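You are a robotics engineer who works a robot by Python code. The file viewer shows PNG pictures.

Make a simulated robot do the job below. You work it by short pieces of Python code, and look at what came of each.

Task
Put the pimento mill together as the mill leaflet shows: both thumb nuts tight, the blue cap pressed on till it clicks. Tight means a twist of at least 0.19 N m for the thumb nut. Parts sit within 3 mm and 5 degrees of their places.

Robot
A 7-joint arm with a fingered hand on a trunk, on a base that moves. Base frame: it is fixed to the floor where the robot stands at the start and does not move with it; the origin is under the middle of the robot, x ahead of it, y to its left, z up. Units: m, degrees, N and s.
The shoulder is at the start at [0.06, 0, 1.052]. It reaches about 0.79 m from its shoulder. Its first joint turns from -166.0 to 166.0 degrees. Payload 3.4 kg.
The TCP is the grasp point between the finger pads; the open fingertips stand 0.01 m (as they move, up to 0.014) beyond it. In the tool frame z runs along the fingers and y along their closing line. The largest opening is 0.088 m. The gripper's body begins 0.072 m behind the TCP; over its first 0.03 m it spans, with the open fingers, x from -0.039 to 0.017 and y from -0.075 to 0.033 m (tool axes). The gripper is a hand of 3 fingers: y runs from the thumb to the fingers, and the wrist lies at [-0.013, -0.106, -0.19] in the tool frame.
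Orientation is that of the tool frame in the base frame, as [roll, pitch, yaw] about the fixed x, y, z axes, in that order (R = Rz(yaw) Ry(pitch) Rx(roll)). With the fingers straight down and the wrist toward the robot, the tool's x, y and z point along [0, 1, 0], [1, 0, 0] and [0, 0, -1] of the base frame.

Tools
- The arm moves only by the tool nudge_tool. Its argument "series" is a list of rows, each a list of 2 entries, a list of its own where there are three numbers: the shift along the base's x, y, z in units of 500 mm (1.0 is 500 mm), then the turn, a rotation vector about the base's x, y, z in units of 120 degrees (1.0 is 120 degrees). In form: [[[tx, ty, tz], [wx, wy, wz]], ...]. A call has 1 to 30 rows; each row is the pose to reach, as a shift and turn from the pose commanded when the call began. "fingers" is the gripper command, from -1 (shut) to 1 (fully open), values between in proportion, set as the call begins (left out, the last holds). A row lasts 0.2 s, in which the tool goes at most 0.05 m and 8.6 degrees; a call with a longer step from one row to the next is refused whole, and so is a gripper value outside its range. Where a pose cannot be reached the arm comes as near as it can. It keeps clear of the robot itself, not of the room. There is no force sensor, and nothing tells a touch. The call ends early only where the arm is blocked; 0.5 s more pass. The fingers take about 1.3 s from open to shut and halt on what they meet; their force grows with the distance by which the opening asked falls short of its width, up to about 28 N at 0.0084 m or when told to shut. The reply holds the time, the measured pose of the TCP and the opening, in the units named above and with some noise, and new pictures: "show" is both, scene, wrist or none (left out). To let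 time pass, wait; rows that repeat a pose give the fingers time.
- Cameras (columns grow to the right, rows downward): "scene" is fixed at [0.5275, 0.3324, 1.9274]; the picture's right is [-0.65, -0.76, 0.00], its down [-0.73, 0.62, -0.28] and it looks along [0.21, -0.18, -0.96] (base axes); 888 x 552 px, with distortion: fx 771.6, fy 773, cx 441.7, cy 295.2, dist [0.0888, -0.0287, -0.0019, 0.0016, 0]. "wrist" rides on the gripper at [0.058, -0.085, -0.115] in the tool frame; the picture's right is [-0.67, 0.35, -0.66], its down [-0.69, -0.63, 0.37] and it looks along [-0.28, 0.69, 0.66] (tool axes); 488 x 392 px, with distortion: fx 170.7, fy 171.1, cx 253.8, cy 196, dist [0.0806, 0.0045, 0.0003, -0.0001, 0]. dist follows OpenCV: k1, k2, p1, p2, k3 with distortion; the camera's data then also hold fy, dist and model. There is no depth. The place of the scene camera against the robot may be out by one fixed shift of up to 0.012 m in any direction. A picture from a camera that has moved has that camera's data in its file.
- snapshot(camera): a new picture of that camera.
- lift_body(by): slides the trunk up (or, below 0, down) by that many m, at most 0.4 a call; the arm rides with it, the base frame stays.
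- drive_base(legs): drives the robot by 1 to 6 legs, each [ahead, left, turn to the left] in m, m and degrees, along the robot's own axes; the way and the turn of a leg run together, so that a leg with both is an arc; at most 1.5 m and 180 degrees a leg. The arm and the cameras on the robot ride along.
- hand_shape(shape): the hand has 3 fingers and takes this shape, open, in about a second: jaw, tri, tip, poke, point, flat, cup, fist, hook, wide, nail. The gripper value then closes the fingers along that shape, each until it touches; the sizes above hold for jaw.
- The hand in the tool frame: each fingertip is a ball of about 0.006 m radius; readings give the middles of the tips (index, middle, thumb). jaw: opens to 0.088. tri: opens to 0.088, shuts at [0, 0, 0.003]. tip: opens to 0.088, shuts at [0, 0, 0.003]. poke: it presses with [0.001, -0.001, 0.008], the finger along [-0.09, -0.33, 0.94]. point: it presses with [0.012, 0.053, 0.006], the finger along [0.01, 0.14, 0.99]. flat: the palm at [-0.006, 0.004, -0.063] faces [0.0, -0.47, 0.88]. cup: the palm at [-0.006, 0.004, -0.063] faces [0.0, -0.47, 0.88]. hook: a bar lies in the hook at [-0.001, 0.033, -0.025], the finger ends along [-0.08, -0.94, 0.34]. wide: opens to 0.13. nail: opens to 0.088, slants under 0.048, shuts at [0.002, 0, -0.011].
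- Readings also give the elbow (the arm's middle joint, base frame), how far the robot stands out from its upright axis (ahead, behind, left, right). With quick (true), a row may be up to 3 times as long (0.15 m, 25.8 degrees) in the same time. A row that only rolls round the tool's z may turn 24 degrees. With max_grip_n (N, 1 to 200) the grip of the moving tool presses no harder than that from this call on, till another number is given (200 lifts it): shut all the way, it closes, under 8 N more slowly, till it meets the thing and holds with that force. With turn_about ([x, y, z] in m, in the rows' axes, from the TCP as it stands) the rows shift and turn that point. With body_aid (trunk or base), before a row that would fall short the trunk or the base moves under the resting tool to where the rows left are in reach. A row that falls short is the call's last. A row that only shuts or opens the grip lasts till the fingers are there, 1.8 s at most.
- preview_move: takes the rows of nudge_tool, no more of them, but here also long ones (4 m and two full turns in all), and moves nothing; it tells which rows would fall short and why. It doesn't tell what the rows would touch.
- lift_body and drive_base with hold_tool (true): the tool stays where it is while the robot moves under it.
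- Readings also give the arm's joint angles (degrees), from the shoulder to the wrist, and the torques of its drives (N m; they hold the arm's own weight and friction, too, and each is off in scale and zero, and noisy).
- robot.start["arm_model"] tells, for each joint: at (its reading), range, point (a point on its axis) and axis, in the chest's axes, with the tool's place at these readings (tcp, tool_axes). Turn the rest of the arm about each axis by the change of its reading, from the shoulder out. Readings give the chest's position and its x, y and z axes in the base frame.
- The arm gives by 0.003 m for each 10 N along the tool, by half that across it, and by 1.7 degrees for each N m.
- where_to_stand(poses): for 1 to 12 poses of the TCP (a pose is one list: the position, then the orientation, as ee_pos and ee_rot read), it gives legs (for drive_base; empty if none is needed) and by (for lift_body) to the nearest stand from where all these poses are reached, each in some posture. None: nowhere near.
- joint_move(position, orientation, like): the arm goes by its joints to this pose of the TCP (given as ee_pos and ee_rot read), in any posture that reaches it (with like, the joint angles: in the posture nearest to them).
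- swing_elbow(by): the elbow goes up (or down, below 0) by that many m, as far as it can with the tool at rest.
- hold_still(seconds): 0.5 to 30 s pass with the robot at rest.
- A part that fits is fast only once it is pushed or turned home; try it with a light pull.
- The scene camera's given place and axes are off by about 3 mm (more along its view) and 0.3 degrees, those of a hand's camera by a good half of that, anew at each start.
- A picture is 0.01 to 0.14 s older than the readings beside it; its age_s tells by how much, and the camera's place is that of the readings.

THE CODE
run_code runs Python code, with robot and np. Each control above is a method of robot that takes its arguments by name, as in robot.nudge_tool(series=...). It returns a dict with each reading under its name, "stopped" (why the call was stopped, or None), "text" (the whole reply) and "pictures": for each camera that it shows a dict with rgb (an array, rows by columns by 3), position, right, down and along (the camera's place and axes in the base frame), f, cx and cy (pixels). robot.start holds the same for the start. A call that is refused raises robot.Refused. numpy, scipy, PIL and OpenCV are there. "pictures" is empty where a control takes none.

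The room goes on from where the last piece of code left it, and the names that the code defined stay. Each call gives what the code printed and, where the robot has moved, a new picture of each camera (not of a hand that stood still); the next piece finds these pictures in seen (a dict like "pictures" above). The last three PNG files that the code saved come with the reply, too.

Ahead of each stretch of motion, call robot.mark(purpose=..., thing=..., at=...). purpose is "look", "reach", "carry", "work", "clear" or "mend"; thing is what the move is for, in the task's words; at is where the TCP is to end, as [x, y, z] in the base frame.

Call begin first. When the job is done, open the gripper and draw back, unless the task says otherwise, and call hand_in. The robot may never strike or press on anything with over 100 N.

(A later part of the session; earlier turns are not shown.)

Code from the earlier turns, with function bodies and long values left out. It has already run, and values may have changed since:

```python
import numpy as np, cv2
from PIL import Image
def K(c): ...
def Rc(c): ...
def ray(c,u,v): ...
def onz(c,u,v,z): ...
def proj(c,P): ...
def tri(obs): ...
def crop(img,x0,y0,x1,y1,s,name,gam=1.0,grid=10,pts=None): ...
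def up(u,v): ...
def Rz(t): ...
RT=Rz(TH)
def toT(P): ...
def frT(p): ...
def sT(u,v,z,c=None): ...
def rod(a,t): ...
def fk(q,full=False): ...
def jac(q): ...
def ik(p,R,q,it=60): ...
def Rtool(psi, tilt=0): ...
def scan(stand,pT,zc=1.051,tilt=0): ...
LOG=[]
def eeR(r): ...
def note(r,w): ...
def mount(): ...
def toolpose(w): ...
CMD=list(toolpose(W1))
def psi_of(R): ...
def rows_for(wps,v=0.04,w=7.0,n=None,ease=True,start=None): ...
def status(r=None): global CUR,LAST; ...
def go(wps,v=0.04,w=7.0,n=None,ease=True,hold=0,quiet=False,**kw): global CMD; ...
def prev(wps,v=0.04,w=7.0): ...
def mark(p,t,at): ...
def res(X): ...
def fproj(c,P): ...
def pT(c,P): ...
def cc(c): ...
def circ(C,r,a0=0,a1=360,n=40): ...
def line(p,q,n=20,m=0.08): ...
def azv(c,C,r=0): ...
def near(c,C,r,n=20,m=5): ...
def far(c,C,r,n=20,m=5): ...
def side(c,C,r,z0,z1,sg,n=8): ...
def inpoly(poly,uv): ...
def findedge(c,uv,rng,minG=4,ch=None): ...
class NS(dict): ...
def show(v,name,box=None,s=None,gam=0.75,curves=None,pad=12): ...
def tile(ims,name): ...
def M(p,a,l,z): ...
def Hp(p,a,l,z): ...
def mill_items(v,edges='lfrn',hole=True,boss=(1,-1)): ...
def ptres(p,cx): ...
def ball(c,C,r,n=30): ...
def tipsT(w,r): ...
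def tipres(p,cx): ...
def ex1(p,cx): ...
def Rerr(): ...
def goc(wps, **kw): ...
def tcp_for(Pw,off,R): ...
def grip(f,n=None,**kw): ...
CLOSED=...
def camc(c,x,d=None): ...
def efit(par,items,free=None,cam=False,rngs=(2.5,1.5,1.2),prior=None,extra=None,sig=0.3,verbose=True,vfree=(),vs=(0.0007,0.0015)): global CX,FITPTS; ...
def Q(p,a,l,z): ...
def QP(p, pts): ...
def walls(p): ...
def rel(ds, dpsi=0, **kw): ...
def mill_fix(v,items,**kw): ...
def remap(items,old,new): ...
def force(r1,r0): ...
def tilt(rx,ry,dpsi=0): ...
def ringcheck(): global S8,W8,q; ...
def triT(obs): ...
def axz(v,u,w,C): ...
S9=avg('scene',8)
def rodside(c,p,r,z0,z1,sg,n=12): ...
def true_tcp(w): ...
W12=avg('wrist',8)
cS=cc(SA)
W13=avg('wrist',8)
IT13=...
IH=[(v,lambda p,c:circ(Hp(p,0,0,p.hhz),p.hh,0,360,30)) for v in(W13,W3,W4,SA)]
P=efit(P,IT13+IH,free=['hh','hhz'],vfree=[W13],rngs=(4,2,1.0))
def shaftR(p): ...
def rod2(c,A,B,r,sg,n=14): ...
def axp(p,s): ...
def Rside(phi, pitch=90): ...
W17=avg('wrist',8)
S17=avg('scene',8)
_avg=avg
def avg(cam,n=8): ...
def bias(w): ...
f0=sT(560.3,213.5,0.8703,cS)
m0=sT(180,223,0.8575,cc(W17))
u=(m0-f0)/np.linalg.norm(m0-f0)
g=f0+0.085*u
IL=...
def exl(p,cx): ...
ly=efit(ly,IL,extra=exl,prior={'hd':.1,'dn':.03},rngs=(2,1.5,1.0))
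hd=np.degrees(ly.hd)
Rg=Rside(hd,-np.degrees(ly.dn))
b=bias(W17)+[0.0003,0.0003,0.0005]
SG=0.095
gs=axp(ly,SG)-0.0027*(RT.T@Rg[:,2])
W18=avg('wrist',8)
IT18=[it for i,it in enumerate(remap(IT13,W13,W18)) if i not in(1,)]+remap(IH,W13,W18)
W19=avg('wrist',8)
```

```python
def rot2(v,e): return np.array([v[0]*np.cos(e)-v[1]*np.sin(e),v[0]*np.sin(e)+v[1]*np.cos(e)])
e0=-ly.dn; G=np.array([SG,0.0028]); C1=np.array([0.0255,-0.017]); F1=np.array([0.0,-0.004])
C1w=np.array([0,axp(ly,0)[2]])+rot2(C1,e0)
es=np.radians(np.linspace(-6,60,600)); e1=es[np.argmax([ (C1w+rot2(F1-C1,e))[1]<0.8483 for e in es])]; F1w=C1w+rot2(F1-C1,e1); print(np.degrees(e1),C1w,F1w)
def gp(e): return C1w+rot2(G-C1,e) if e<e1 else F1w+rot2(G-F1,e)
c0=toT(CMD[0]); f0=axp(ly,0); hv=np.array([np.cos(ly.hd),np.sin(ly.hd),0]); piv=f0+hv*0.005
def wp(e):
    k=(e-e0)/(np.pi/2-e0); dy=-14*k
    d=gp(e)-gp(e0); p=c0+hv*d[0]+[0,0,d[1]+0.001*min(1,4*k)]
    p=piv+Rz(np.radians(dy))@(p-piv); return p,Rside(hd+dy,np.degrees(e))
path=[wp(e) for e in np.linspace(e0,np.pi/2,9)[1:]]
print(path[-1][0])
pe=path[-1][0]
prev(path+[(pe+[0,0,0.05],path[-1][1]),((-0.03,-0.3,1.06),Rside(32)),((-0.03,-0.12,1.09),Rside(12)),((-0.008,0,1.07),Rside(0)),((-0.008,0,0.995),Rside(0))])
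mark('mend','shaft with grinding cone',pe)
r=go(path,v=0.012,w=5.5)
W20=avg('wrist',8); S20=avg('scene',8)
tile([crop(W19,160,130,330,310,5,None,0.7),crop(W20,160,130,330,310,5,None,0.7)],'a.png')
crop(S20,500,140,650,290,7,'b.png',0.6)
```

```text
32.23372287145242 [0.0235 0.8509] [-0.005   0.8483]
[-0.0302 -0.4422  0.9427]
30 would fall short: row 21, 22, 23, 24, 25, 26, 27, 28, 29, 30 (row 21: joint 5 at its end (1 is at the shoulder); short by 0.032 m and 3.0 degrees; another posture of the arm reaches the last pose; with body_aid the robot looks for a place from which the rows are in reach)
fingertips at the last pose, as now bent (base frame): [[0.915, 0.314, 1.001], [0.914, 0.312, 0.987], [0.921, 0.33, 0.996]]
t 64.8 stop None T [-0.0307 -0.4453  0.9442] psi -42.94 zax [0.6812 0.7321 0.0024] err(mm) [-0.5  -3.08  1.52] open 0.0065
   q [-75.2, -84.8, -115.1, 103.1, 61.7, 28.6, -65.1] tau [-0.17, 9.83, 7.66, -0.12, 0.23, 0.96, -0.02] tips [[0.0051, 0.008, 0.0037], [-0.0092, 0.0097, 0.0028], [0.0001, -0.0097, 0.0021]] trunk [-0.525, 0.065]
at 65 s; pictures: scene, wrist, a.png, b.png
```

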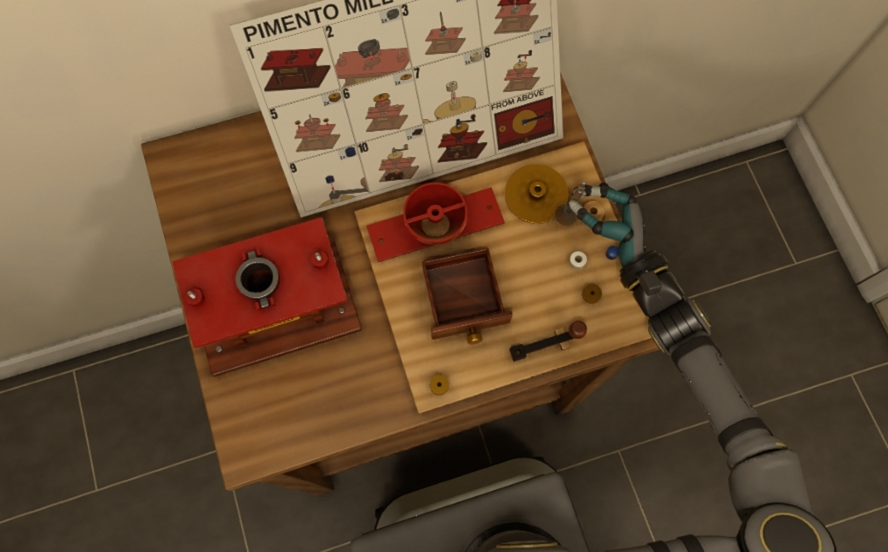

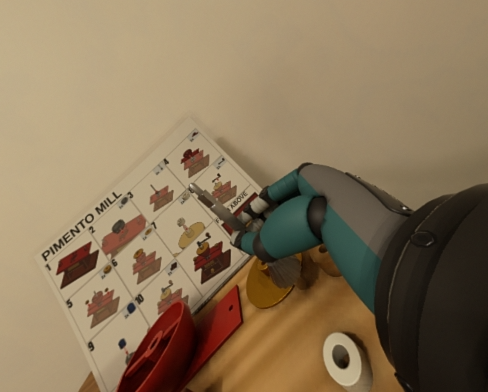

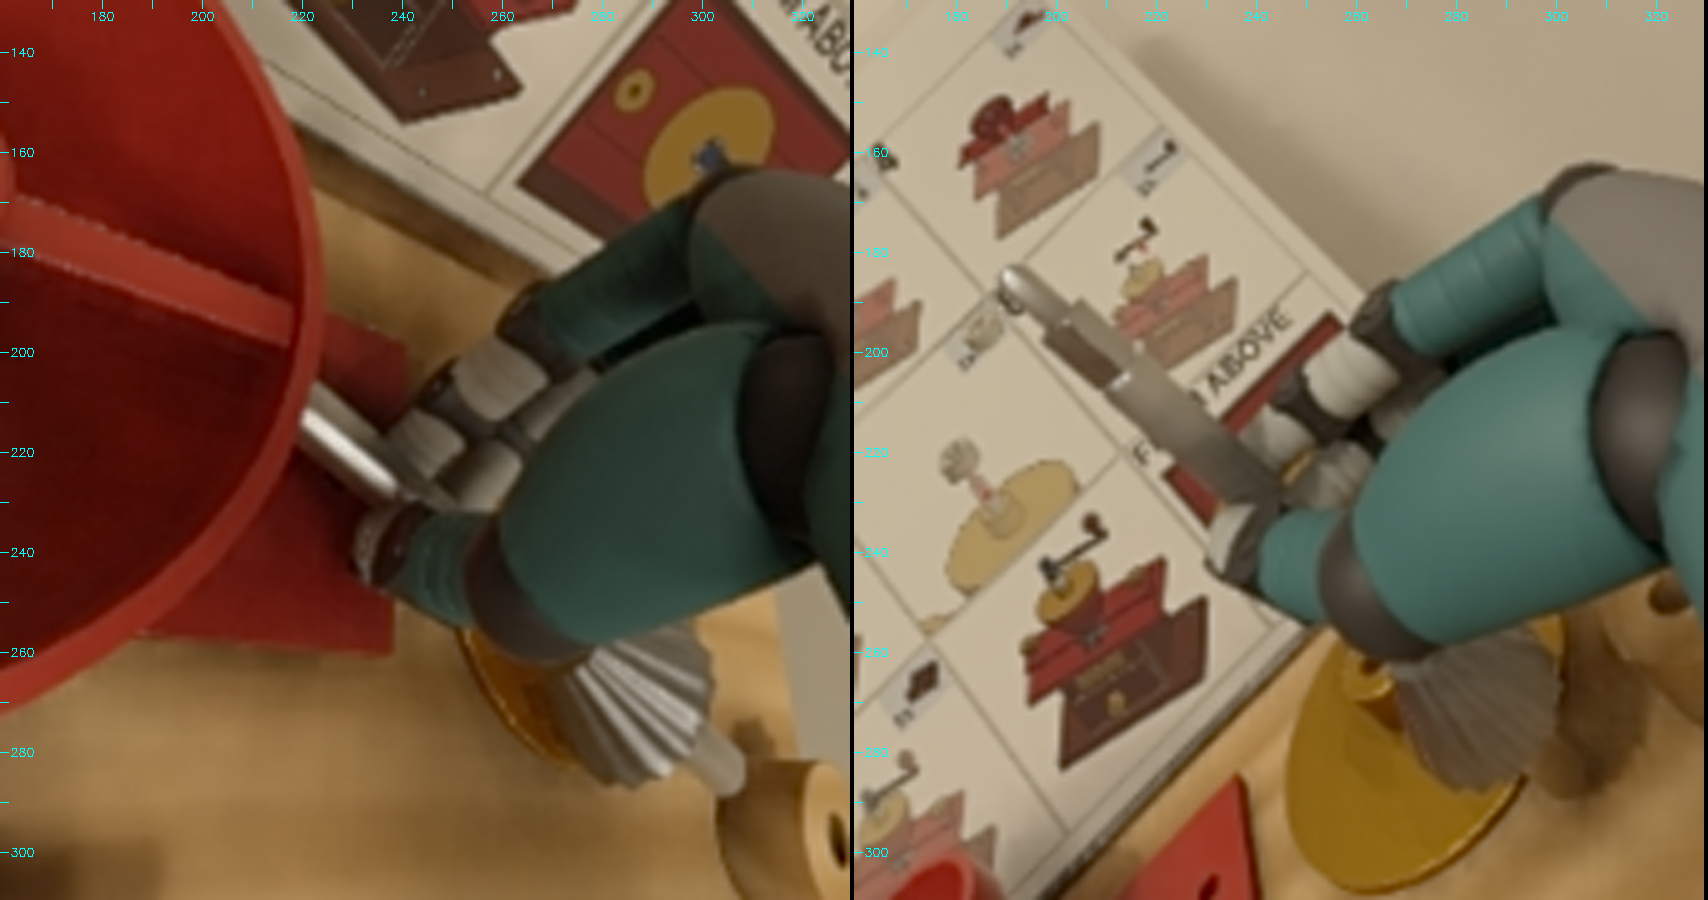

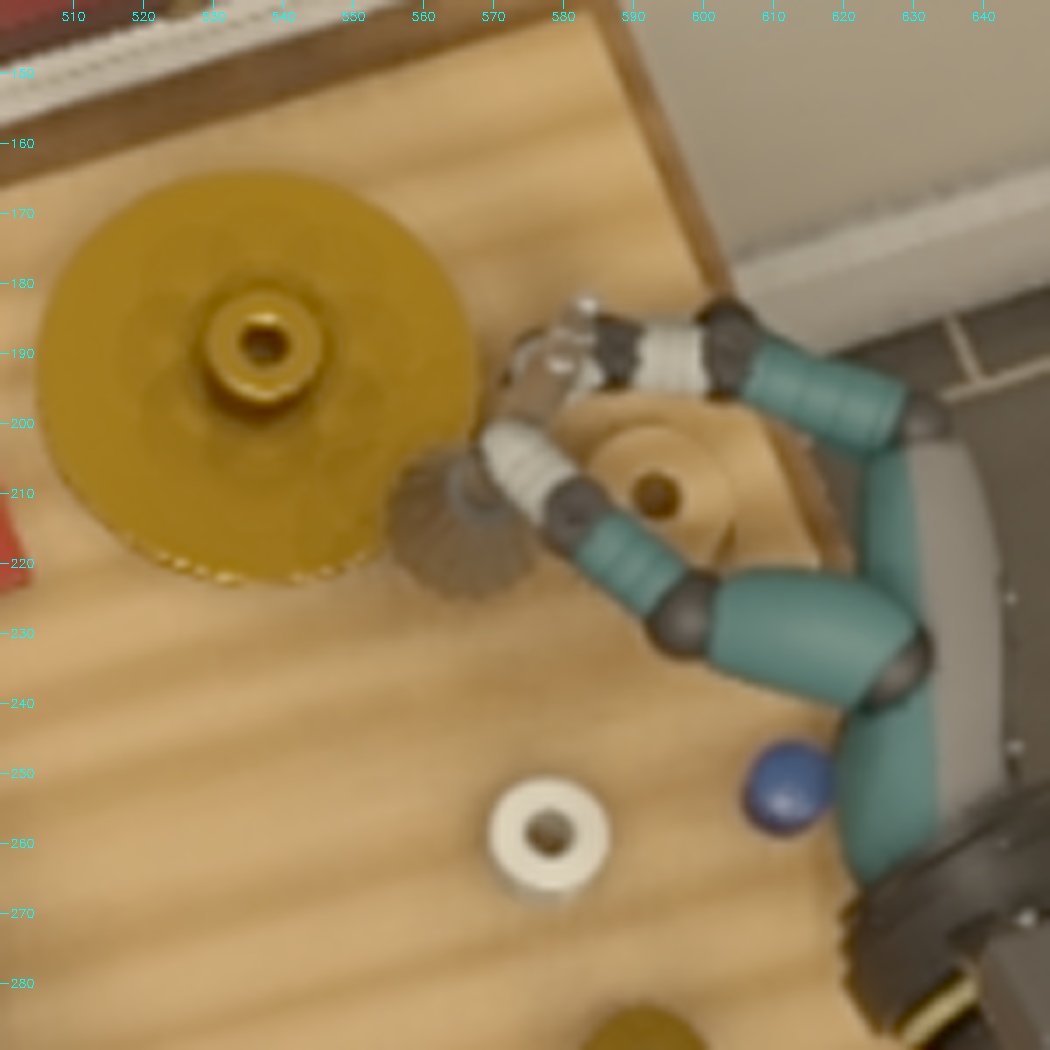

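```python
c0=toT(CMD[0]); R0c=CMD[1]
def prev2(wps):
    wps=[(frT(p),Rtool(R) if np.isscalar(R) else R) for p,R in wps]
    rows=rows_for(wps,0.04,7)
    if len(rows)>30: rows=[rows[int(i)] for i in np.linspace(0,len(rows)-1,30)]
    t=robot.preview_move(series=rows)['text'].split('\n')[0]; return len(rows),t[:200]
for ph in (0,15,30,45):
  for zm,pm in ((1.08,None),(1.18,None),(1.08,50),(1.08,-5)):
    m=(47+ph)/2 if pm is None else pm
    path=[(c0+[0,0,0.06],R0c),((-0.03,-0.33,zm),Rside(m*0.6+47*0.4)),((-0.03,-0.13,zm+0.01),Rside(m if pm else m*0.5+ph*0.5)),((-0.008,0,1.075),Rside(ph)),((-0.008,0,0.995),Rside(ph))]
    print(ph,zm,pm,prev2(path))
print(LAST['elbow'],toT(LAST['elbow']))
crop(W20,180,172,230,222,20,'a.png',0.9)
```

```text
0 1.08 None (18, 'would fall short: row 8, 9, 10, 11, 12, 13, 14, 15, 16, 17, 18 (row 8: joint 5 at its end (1 is at the shoulder); short by 0.034 m and 4.0 degrees; another posture of the arm reaches the last pose; wi')
0 1.18 None (21, 'every row is in reach')
0 1.08 50 (26, 'would fall short: row 14, 15, 16, 17, 18, 19, 20, 21, 22, 23, 24, 25, 26 (row 14: joint 5 at its end (1 is at the shoulder); short by 0.008 m and 0.0 degrees; another posture of the arm reaches the la')
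0 1.08 -5 (20, 'would fall short: row 7, 8, 9, 10, 11, 12, 13, 14, 15, 16, 17, 18, 19, 20 (row 7: joint 5 at its end (1 is at the shoulder); short by 0.015 m and 3.0 degrees; another posture of the arm reaches the la')
15 1.08 None (18, 'would fall short: row 8, 9, 10, 11, 12, 13, 14, 15, 16, 17, 18 (row 8: joint 5 at its end (1 is at the shoulder); short by 0.006 m and 0.0 degrees; another posture of the arm reaches the last pose; wi')
15 1.18 None (21, 'every row is in reach')
15 1.08 50 (23, 'would fall short: row 14, 15, 16, 17, 18, 19, 20, 21, 22, 23 (row 14: joint 5 at its end (1 is at the shoulder); short by 0.015 m and 1.0 degrees; another posture of the arm reaches the last pose; wit')
15 1.08 -5 (20, 'would fall short: row 7, 8, 9, 10, 11, 12, 13, 14, 15, 16, 17, 18, 19, 20 (row 7: joint 5 at its end (1 is at the shoulder); short by 0.015 m and 3.0 degrees; another posture of the arm reaches the la')
30 1.08 None (18, 'would fall short: row 10, 11, 12, 13, 14, 15, 16, 17, 18 (row 10: joint 4, 5 at its end (1 is at the shoulder); short by 0.03 m and 2.0 degrees; another posture of the arm reaches the last pose; with ')
30 1.18 None (21, 'every row is in reach')
30 1.08 50 (18, 'would fall short: row 12, 13, 14, 15, 16, 17, 18 (row 12: joint 5 at its end (1 is at the shoulder); short by 0.023 m and 1.0 degrees; another posture of the arm reaches the last pose; with body_aid t')
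30 1.08 -5 (24, 'would fall short: row 8, 9, 10, 11, 12, 13, 14, 15, 16, 17, 18, 19, 20, 21, 22, 23, 24 (row 8: joint 5 at its end (1 is at the shoulder); short by 0.024 m and 5.0 degrees; another posture of the arm r')
45 1.08 None (18, 'would fall short: row 11, 12, 13, 14, 15, 16, 17, 18 (row 11: joint 4, 5 at its end (1 is at the shoulder); short by 0.008 m and 0.0 degrees; another posture of the arm reaches the last pose; with bod')
45 1.18 None (21, 'would fall short: row 19, 20, 21 (row 19: joint 2, 5 at its end (1 is at the shoulder); short by 0.022 m and 0.0 degrees; another posture of the arm reaches the last pose; with body_aid the robot look')
45 1.08 50 (18, 'would fall short: row 12, 13, 14, 15, 16, 17, 18 (row 12: joint 5 at its end (1 is at the shoulder); short by 0.019 m and 0.0 degrees; another posture of the arm reaches the last pose; with body_aid t')
45 1.08 -5 (27, 'would fall short: row 8, 9, 10, 11, 12, 13, 14, 15, 16, 17, 18, 19, 20, 21, 22, 23, 24, 25, 26, 27 (row 8: joint 5 at its end (1 is at the shoulder); short by 0.022 m and 5.0 degrees; another posture ')
[0.2703, 0.0896, 1.0639] [-0.5146 -0.462   1.0639]
at 65 s; pictures: scene, wrist, a.png
```

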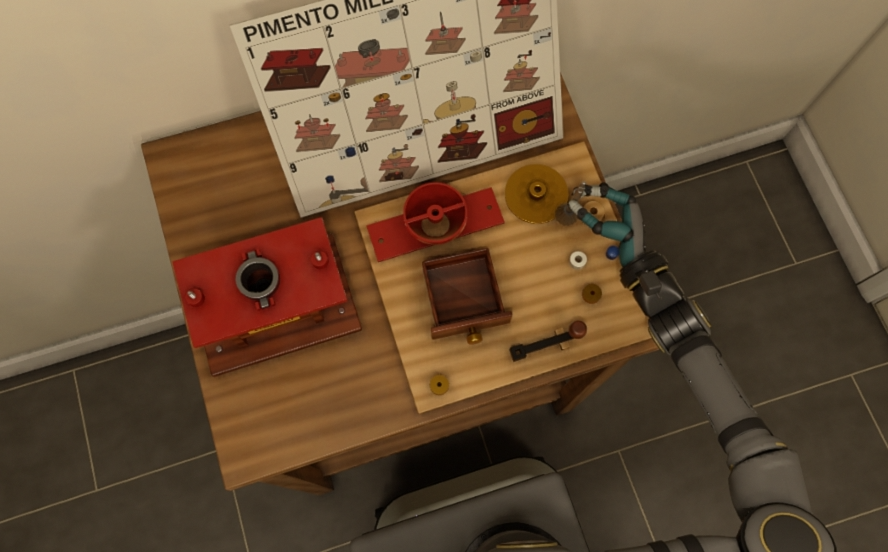

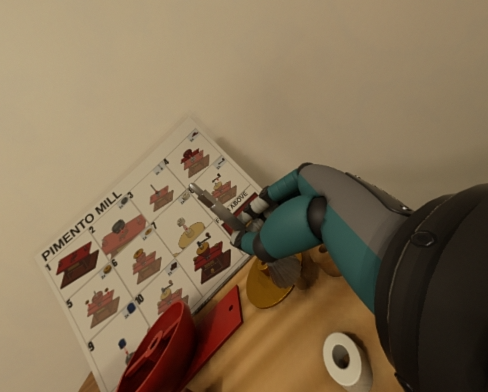

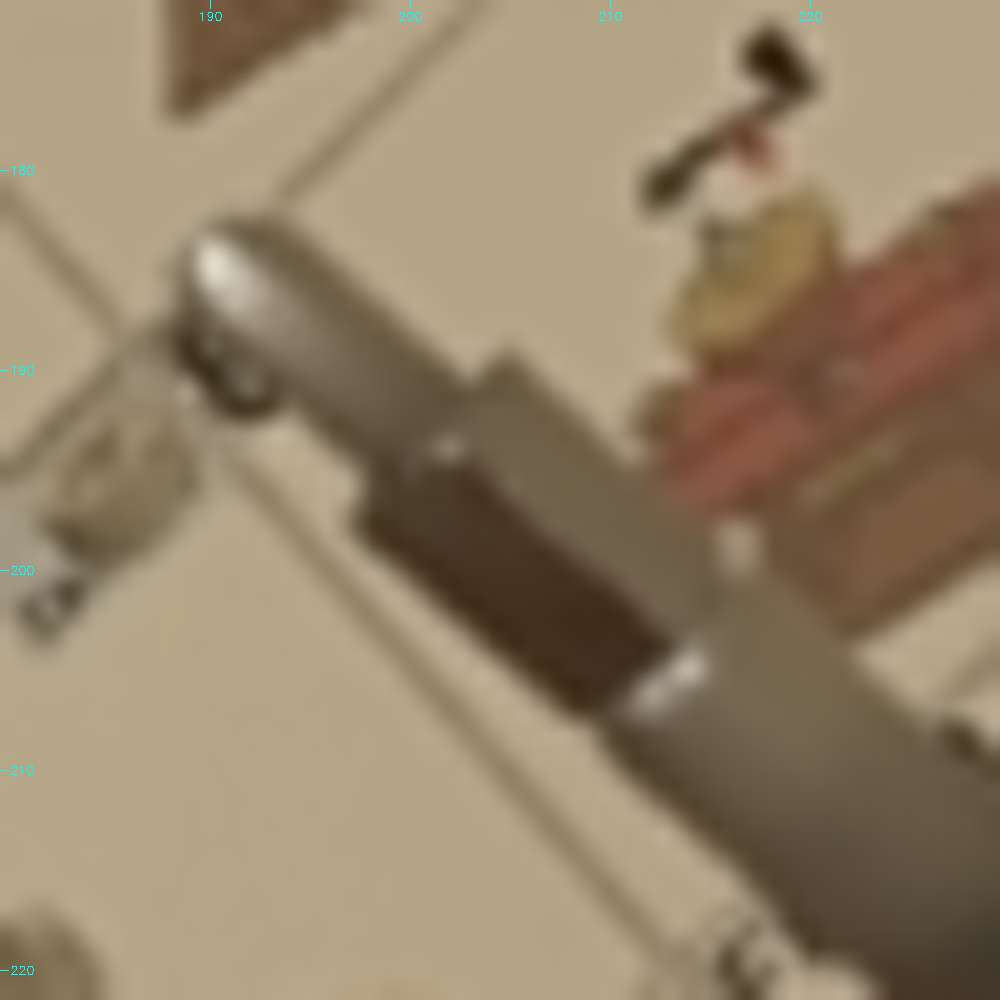

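```python
ph=-11
def mk(ph,zm): 
    m=(47+ph)/2
    return [(c0+[0,0,0.06],R0c),((-0.03,-0.33,zm),Rside(m*0.6+47*0.4)),((-0.03,-0.13,zm+0.01),Rside(m*0.5+ph*0.5)),((-0.012,-0.015,1.11),Rside(ph+1)),((-0.010,0,1.062),Rside(ph))]
for zm in (1.15,1.18,1.2): print(zm,prev2(mk(ph,zm)+[((-0.01,0,0.99),Rside(ph)),((-0.07,0.012,1.0),Rside(ph))]))
V=np.array([0.014,0.032,0.035,0.03,0.02])
rows=rows_for([(frT(p),R) for p,R in mk(ph,1.18)],V); print(len(rows)); print(robot.preview_move(series=rows[:30])['text'])
```

```text
1.15 (22, 'every row is in reach')
1.18 (23, 'every row is in reach')
1.2 (24, 'every row is in reach')
28
every row is in reach
fingertips at the last pose, as now bent (base frame): [[0.913, 0.314, 1.068], [0.911, 0.313, 1.054], [0.92, 0.329, 1.063]]
at 65 s; pictures: scene, wrist
```

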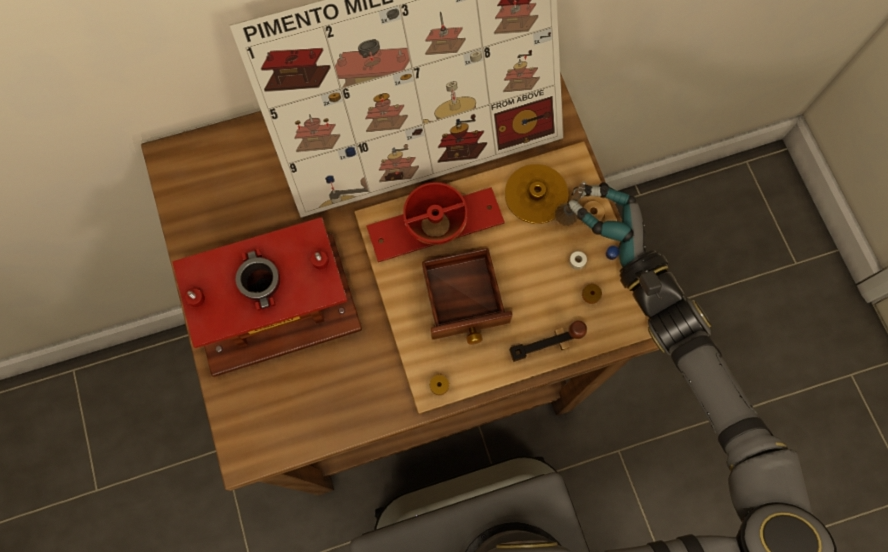

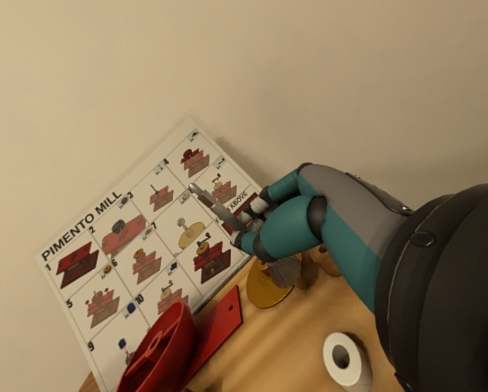

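```python
mark('carry','shaft with grinding cone',(-0.010,0,0.995))
r=rel([(0,0,0.010)],v=0.004,hold=2)
W21=avg('wrist',8); S21=avg('scene',8)
tile([crop(W20,175,170,320,300,6,None,0.7),crop(W21,175,170,320,300,6,None,0.7)],'a.png')
```

```text
t 66.7 stop None T [-0.0302 -0.444   0.9555] psi -43.02 zax [0.6823 0.7311 0.0008] err(mm) [ 0.02 -1.77  2.78] open 0.0065
   q [-77.2, -79.3, -117.8, 103.9, 69.5, 31.9, -68.2] tau [0.17, 10.57, 8.24, -0.88, 0.38, 0.99, 0.01] tips [[0.005, 0.0087, 0.0034], [-0.0092, 0.0097, 0.0028], [0.0001, -0.0097, 0.0021]] trunk [-0.529, 0.061]
   moved(mm) [ 0.52  1.31 11.26]
at 67 s; pictures: scene, wrist, a.png
```

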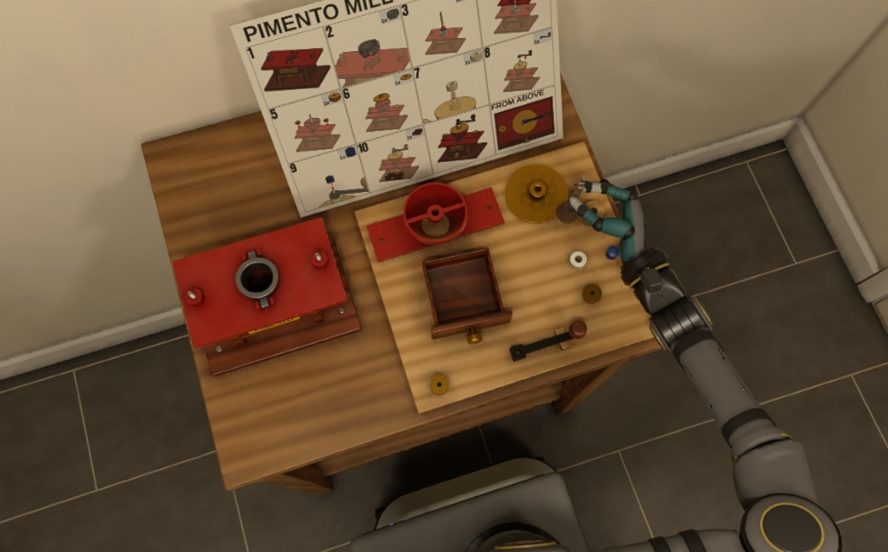

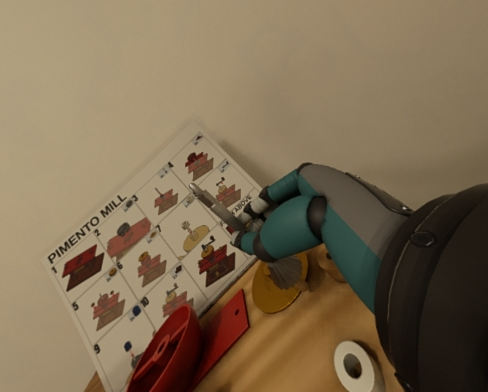

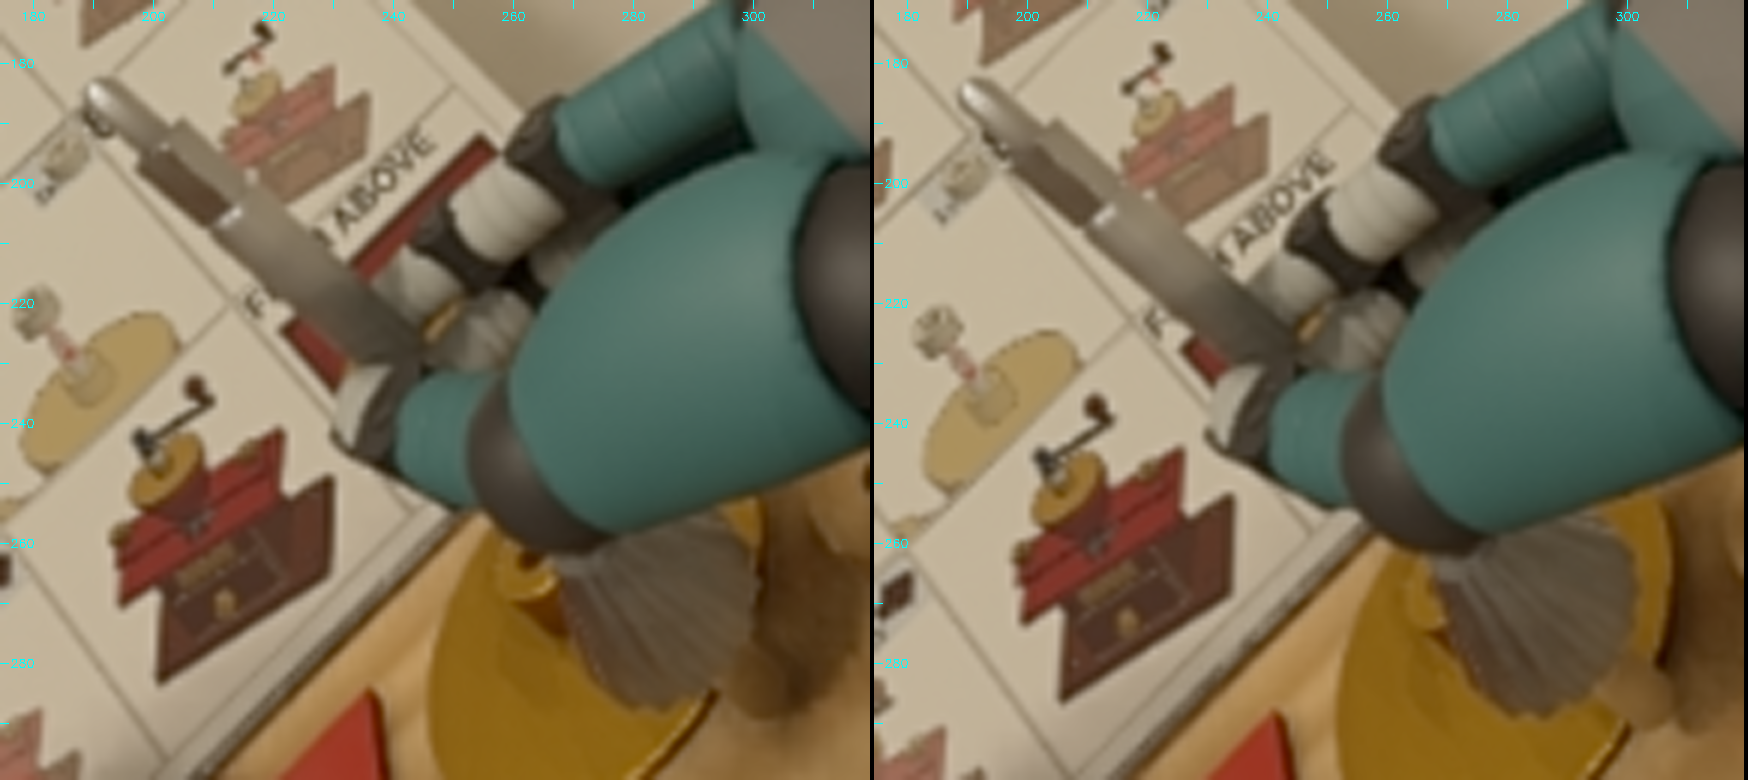

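```python
c0=toT(CMD[0])-[0,0,0.01]
V=np.array([0.016,0.031,0.034,0.028,0.018])
for zm in (1.17,1.18,1.19):
    rows=rows_for([(frT(p),R) for p,R in mk(ph,zm)],V); t=robot.preview_move(series=rows[:30])['text']; print(zm,len(rows),t[:150])
    if t.startswith('every') and len(rows)<=30: break
else: raise SystemExit
r=go(mk(ph,zm),v=V)
W22=avg('wrist',8); S22=avg('scene',8); RFREE=LAST
crop(W22,170,160,390,392,5,'a.png',0.7)
crop(S22,180,190,310,330,8,'b.png',0.7)
print(toT(LAST['elbow']))
```

```text
1.17 27 every row is in reach
fingertips at the last pose, as now bent (base frame): [[0.912, 0.313, 1.068], [0.911, 0.313, 1.054], [0.92, 0.329, 1.063]]
t 74.0 stop None T [-0.0096 -0.0021  1.0645] psi -100.65 zax [ 0.9828 -0.1849  0.0014] err(mm) [ 0.38 -2.15  2.47] open 0.0052
   q [-92.6, 65.7, -66.3, 89.7, 142.1, -62.7, 24.0] tau [-0.48, -10.99, -6.62, -2.58, -0.86, -0.36, 0.09] tips [[0.005, 0.0087, 0.0034], [-0.0092, 0.0084, 0.003], [0.0014, -0.0099, 0.0024]] trunk [-0.529, 0.061]
[-0.4565  0.0415  1.1485]
at 74 s; pictures: scene, wrist, a.png, b.png
```

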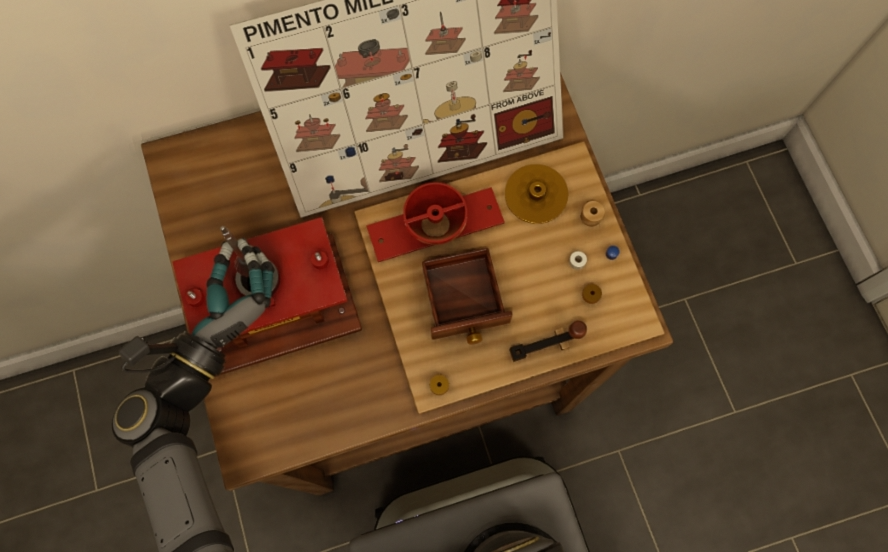

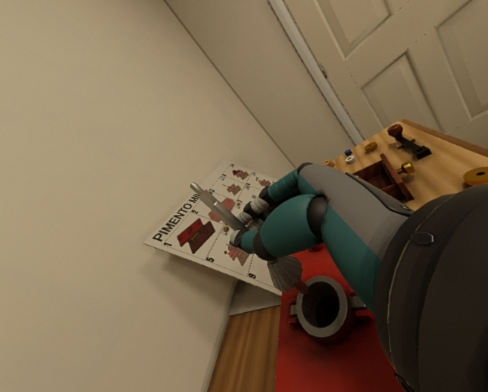

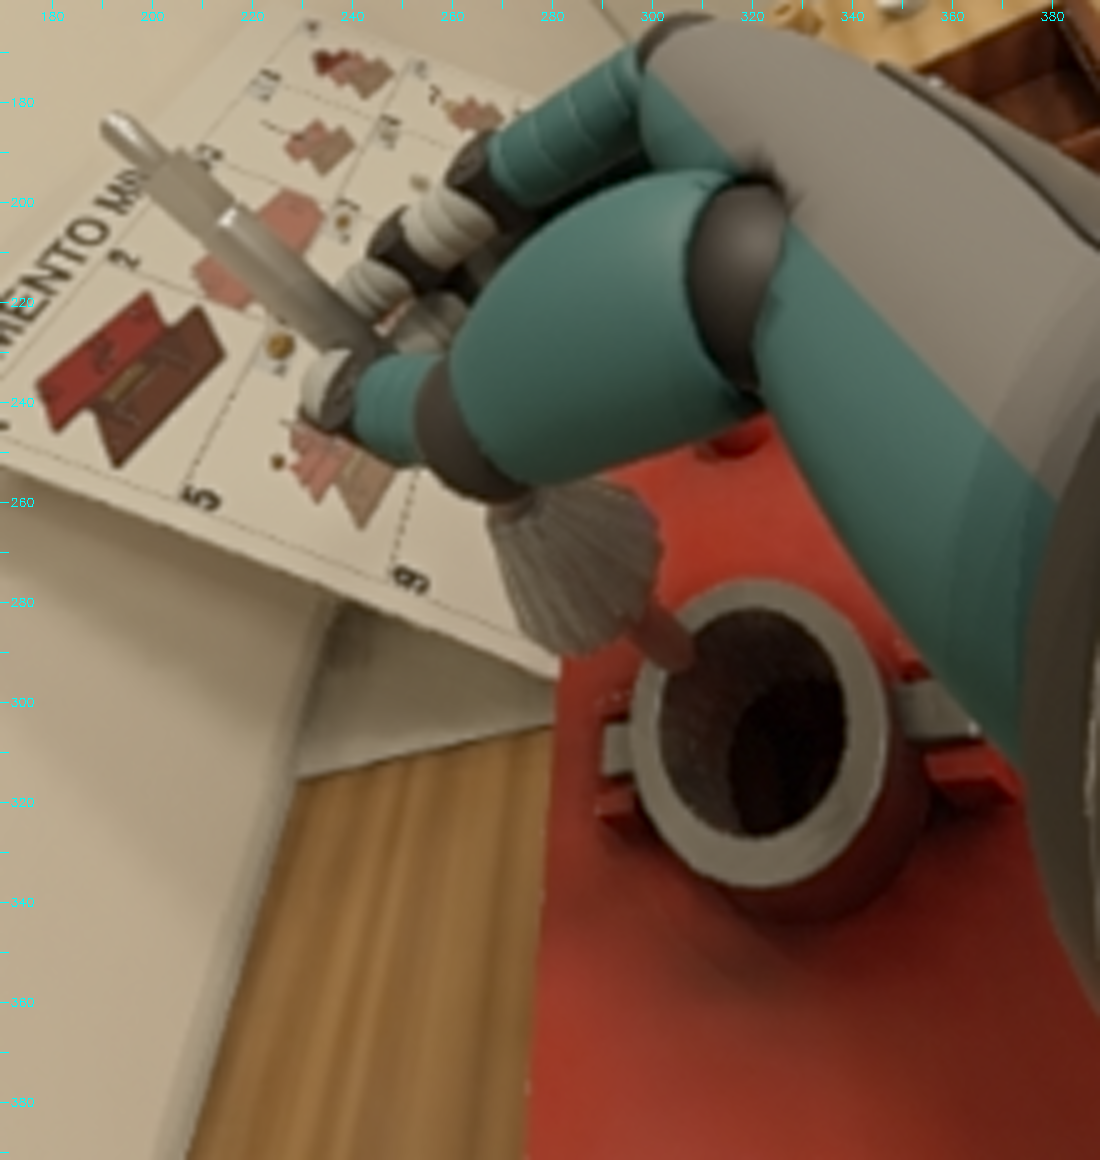

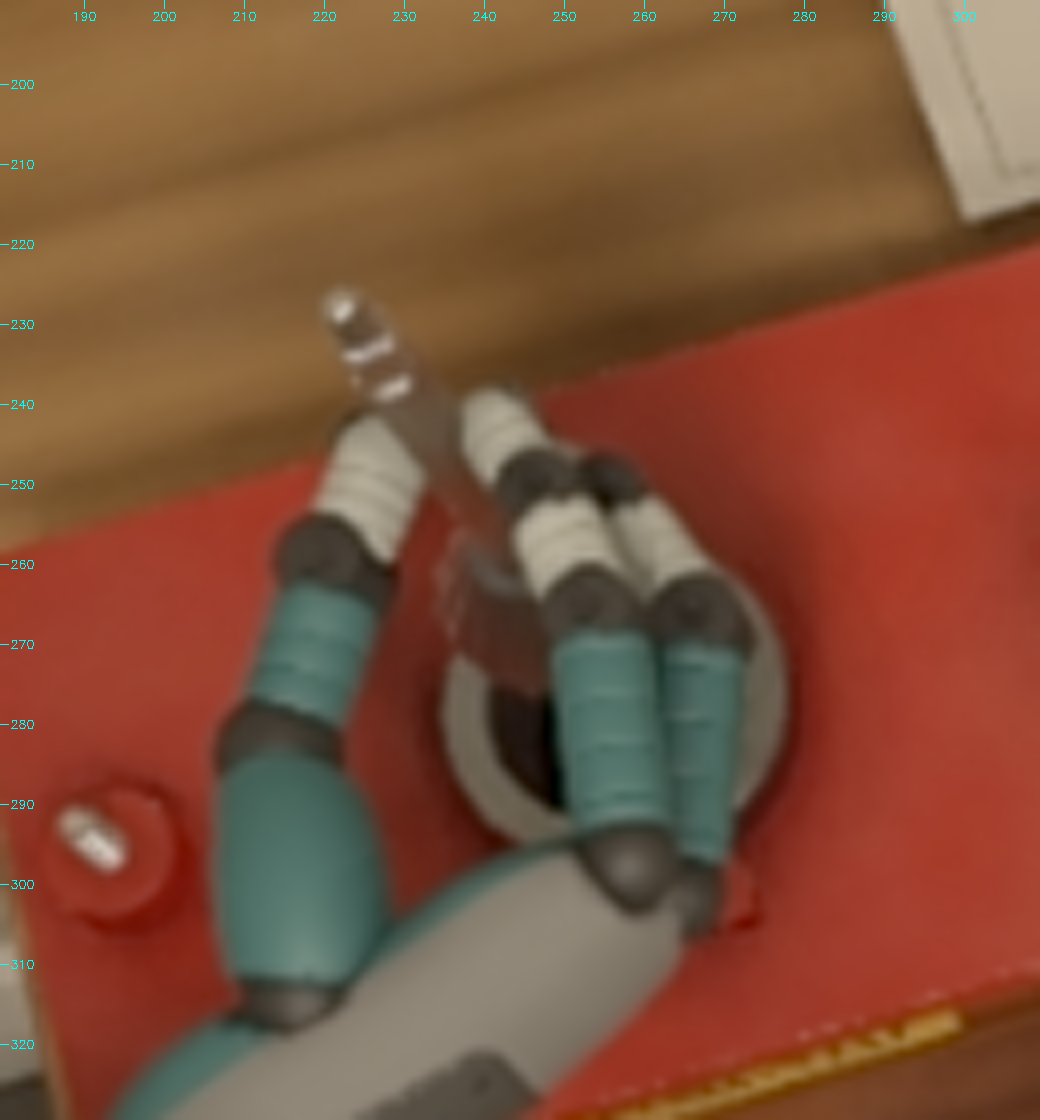

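```python
P.update(ga=P.ma,gl=P.ml+0.0003,gz=0.9472,gri=0.0213,gro=0.0280)
def ring_items(v,a0=0,a1=360,o=None): return [(v,lambda p,c:circ((p.ga,p.gl,p.gz),p.gri,a0,a1,50),o or {}),(v,lambda p,c:far(c,(p.ga,p.gl,p.gz),p.gro,30,25),o or {})]
W12['mask']=[CLOSED]; W12['d']=np.zeros(6)
MI12=[(W12,lambda p,c:line(M(p,p.ha,-p.hl,p.zr),M(p,p.ha,p.hl,p.zr),50)),(W12,lambda p,c:line(M(p,-p.ha,p.hl,p.zr),M(p,p.ha,p.hl,p.zr),30)),(W12,lambda p,c:line(M(p,-p.ha,-p.hl,p.zr),M(p,p.ha,-p.hl,p.zr),30)),
      (W12,lambda p,c:line(M(p,-p.ha,-0.09,p.zr-p.tk2),M(p,-p.ha,p.hl,p.zr-p.tk2),50),{'w':0.7})]+[(W12,lambda p,c,sg=sg:near(c,M(p,0,sg*p.sl,p.zr+p.hb),p.rb,15,25)) for sg in(1,-1)]
P=efit(P,ring_items(S9)+ring_items(W12)+MI12,free=['ga','gl','gz','gri','gro'],vfree=[W12],rngs=(3,1.5,1))
print('ring-mill',(P.ga-P.ma)*1e3,(P.gl-P.ml)*1e3)
SIDE=np.array([(228,228),(236,212),(258,186),(297,160),(340,165),(488,180),(488,392),(385,392),(371,312),(322,244),(272,262),(245,256),(229,246)],np.float32)
W22['mask']=[SIDE]; W22['d']=np.zeros(6)
def mi22(v,m): return ring_items(v,o={'mask':[m]})+[(v,lambda p,c:line(M(p,p.ha,-0.0,p.zr),M(p,p.ha,0.1,p.zr),30),{'mask':[m]})]
CONE=[(262,255),(305,250),(312,292),(300,298),(270,298)]
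efit(P,mi22(W22,CONE),free=[],vfree=[W22],rngs=(3,1.5,1))
show(W22,'b.png',(260,240,380,392),6)
def sax(p,s): return QP(p,[0,0,s])
def shaft_items(W,S,foot=True,cone=True):
    it=[(W,lambda p,c,sg=sg:rod2(c,sax(p,0.104),sax(p,0.126),0.005,sg)) for sg in(1,-1)]+[(W,lambda p,c,sg=sg:rod2(c,sax(p,0.1425),sax(p,0.149),p.rp,sg,6)) for sg in(1,-1)]
    it+=[(S,lambda p,c,sg=sg:rod2(c,sax(p,0.143),sax(p,0.15),p.rp,sg,5)) for sg in(1,-1)]+[(S,lambda p,c:rod2(c,sax(p,0.11),sax(p,0.126),0.005,1,8))]
    if foot: it+=[(W,lambda p,c,sg=sg:rod2(c,sax(p,0.002),sax(p,0.009),0.005,sg,6)) for sg in(1,-1)]
    if cone: it+=[(W,lambda p,c:QP(p,near(c,(p.a,p.l,0),p.rc,24,0)-[p.a,p.l,-p.zc]),{'w':0.5}),(S,lambda p,c:QP(p,circ((0,0,p.zc),p.rc,110,195,14)),{'w':0.5})]
    return it
t22=true_tcp(W22); print(t22)
sf=NS(a=t22[0]+0.003,l=t22[1],z=t22[2]-0.096,rx=0,ry=0,rp=0.0027,rc=0.0167,zc=0.0255)
tipW=(191,183.5); tipS=(221.7,227.3)
def exs(W,S,tw,ts): return lambda p,cx: np.r_[(pT(cc(W),sax(p,0.153))[0]-tw)/0.5,(pT(cc(S),sax(p,0.1525))[0]-ts)/0.5]
sf=efit(sf,shaft_items(W22,S22),extra=exs(W22,S22,tipW,tipS),prior={'rx':.05,'ry':.05,'rp':.0005,'rc':.0005,'zc':.002},rngs=(3,2,1.2,1))
def rep(p): print('foot-ring mm',np.round((sax(p,0)-[P.ga,P.gl,0])*1e3,2),'tip',np.round((sax(p,.153)-[P.ga,P.gl,0])*1e3,2),'tilt deg',np.degrees([p.rx,p.ry]))
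rep(sf)
tile([show(W22,None,(180,172,320,305),7),show(S22,None,(210,220,262,282),14)],'a.png')
```

```text
cost 47.3 ga=-0.0085(0.32) gl=0.0006(0.16) gz=0.9483(0.90) gri=0.0211(0.07) gro=0.0280(0.11)
res 0:50/0.05/0.21 1:30/-0.01/0.11 2:50/-0.03/0.19 3:30/0.02/0.13 4:39/0.00/0.12 5:30/0.04/0.28 6:30/-0.04/0.23 7:46/-0.07/0.24 8:15/0.05/0.08 9:15/-0.10/0.09
  view d (T, mm, mrad) [-0.44  0.5  -1.67] [-0.48 -0.03  1.49]
ring-mill -0.8748325256971645 -0.08198026304778835
cost 15.7 
res 0:43/-0.07/0.16 1:19/-0.08/0.18 2:17/0.05/0.21
  view d (T, mm, mrad) [ 0.21 -0.16 -1.7 ] [ 0.96 -0.61 -0.31]
[-0.0094 -0.0023  1.0628]
cost 20.0 a=-0.0055(0.44) l=-0.0012(0.46) z=0.9674(0.39) rx=0.0040(3.61) ry=-0.0045(3.55) rp=0.0027(0.09) rc=0.0169(0.29) zc=0.0282(0.55)
res 0:10/-0.03/0.14 1:12/0.23/0.47 2:5/-0.13/0.05 3:5/-0.06/0.38 4:4/0.18/0.09 5:4/0.09/0.18 6:7/-0.16/0.05 7:6/0.17/0.06 8:6/-0.30/0.08 9:24/0.04/0.26 10:12/-0.17/0.16
foot-ring mm [  2.94  -1.84 967.37] tip [   2.24   -2.46 1120.37] tilt deg [ 0.2317 -0.2601]
at 74 s; pictures: b.png, a.png
```

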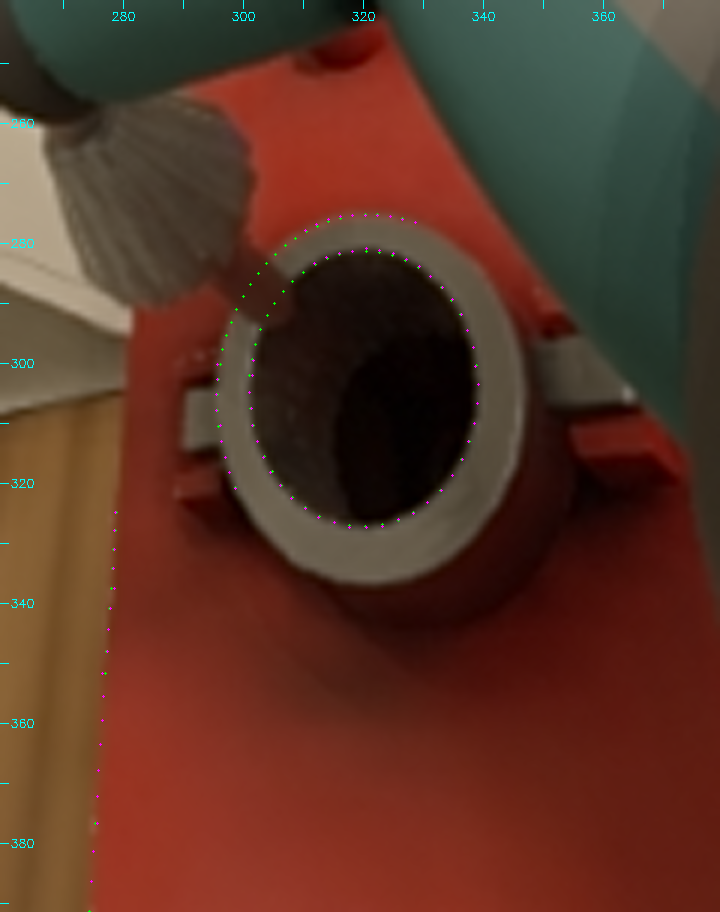

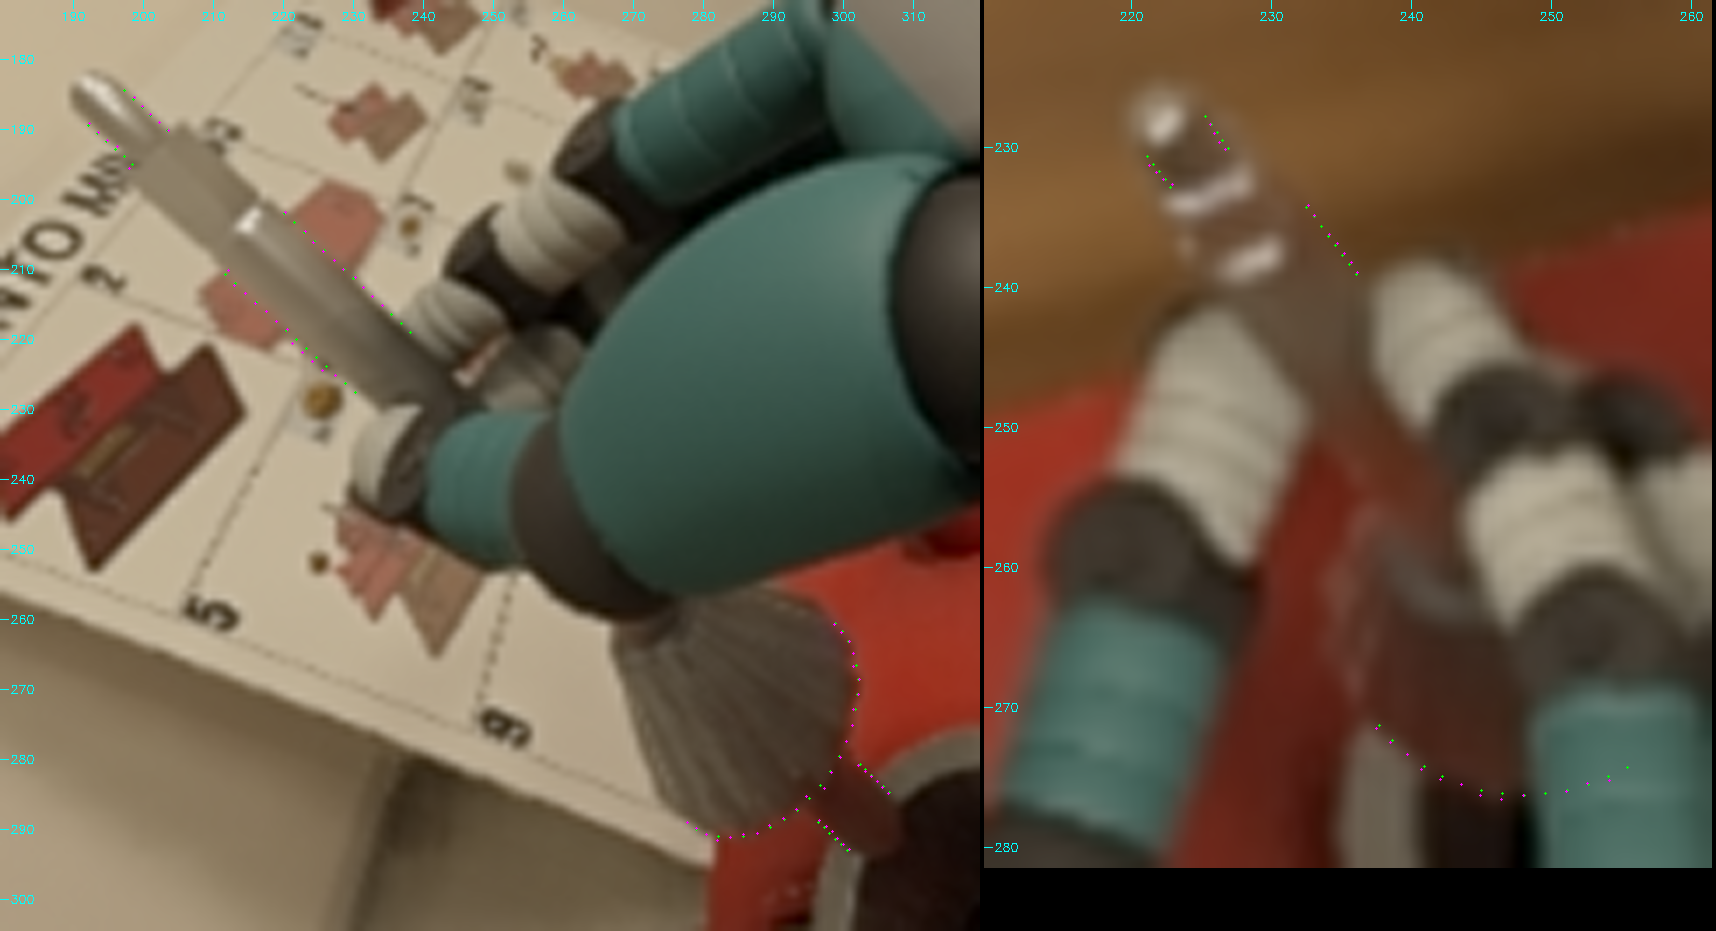

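```python
r=rel([(-0.0025,0.0019,-0.015),(-0.0025,0.0019,-0.044)],v=0.008)
def shaftcheck(prevW,cone=True,m=None):
    global W,S,sf
    W=avg('wrist',8); S=avg('scene',8); W['mask']=[SIDE]; W['d']=prevW['d'].copy()
    d=toT(toolpose(W)[0])-toT(toolpose(prevW)[0]); sf.update(a=sf.a+d[0],l=sf.l+d[1],z=sf.z+d[2])
    efit(P,mi22(W,m or [(262,255),(305,250),(308,270),(300,294),(270,298)]),free=[],vfree=[W],rngs=(3,1.5,1))
    a0=show(W,None,(250,230,370,350),5)
    ts=pT(cc(S),sax(sf,0.1525))[0]
    ex=lambda p,cx: np.r_[(pT(cc(W),sax(p,0.153))[0]-tipW)/1.5]
    sf=efit(sf,shaft_items(W,S,False,cone),free=['a','l','z','rx','ry'],extra=ex,prior={'rx':.02,'ry':.02},rngs=(2,1.2,1))
    rep(sf); x,y=np.round(ts).astype(int)
    tile([show(W,None,(180,172,320,305),6),show(S,None,(x-12,y-8,x+48,y+62),11)],'a.png'); Image.fromarray(a0).save('b.png')
    print('F',force(LAST,RFREE)[0])
shaftcheck(W22); W23=W
```

```text
t 75.7 stop None T [-0.0115 -0.0012  1.0197] psi -100.65 zax [ 0.9828 -0.1848  0.0003] err(mm) [ 1.05 -3.15  1.65] open 0.0052
   q [-89.9, 68.4, -60.1, 89.0, 140.5, -64.0, 30.5] tau [0.14, -10.25, -5.85, -2.61, -0.72, -0.49, 0.07] tips [[0.005, 0.0087, 0.0034], [-0.0092, 0.0084, 0.003], [0.0014, -0.0099, 0.0024]] trunk [-0.529, 0.061]
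   moved(mm) [ -1.83   0.9  -44.82]
cost 2.9 
res 0:19/-0.02/0.10 2:22/-0.01/0.11
  view d (T, mm, mrad) [ 0.17  0.25 -0.49] [-0.05  0.1   0.02]
cost 10.6 a=-0.0083(0.39) l=0.0008(0.39) z=0.9241(0.39) rx=0.0119(3.47) ry=0.0042(3.47)
res 0:11/0.15/0.13 1:11/-0.06/0.28 2:6/0.12/0.41 3:5/-0.08/0.04 5:4/-0.34/0.31 6:8/0.19/0.10 7:22/-0.00/0.28 8:10/0.06/0.22
foot-ring mm [  0.23   0.14 924.1 ] tip [   0.87   -1.68 1077.08] tilt deg [0.6828 0.2398]
F [-1.2921  0.3824  2.0174]
at 76 s; pictures: scene, wrist, a.png, b.png
```

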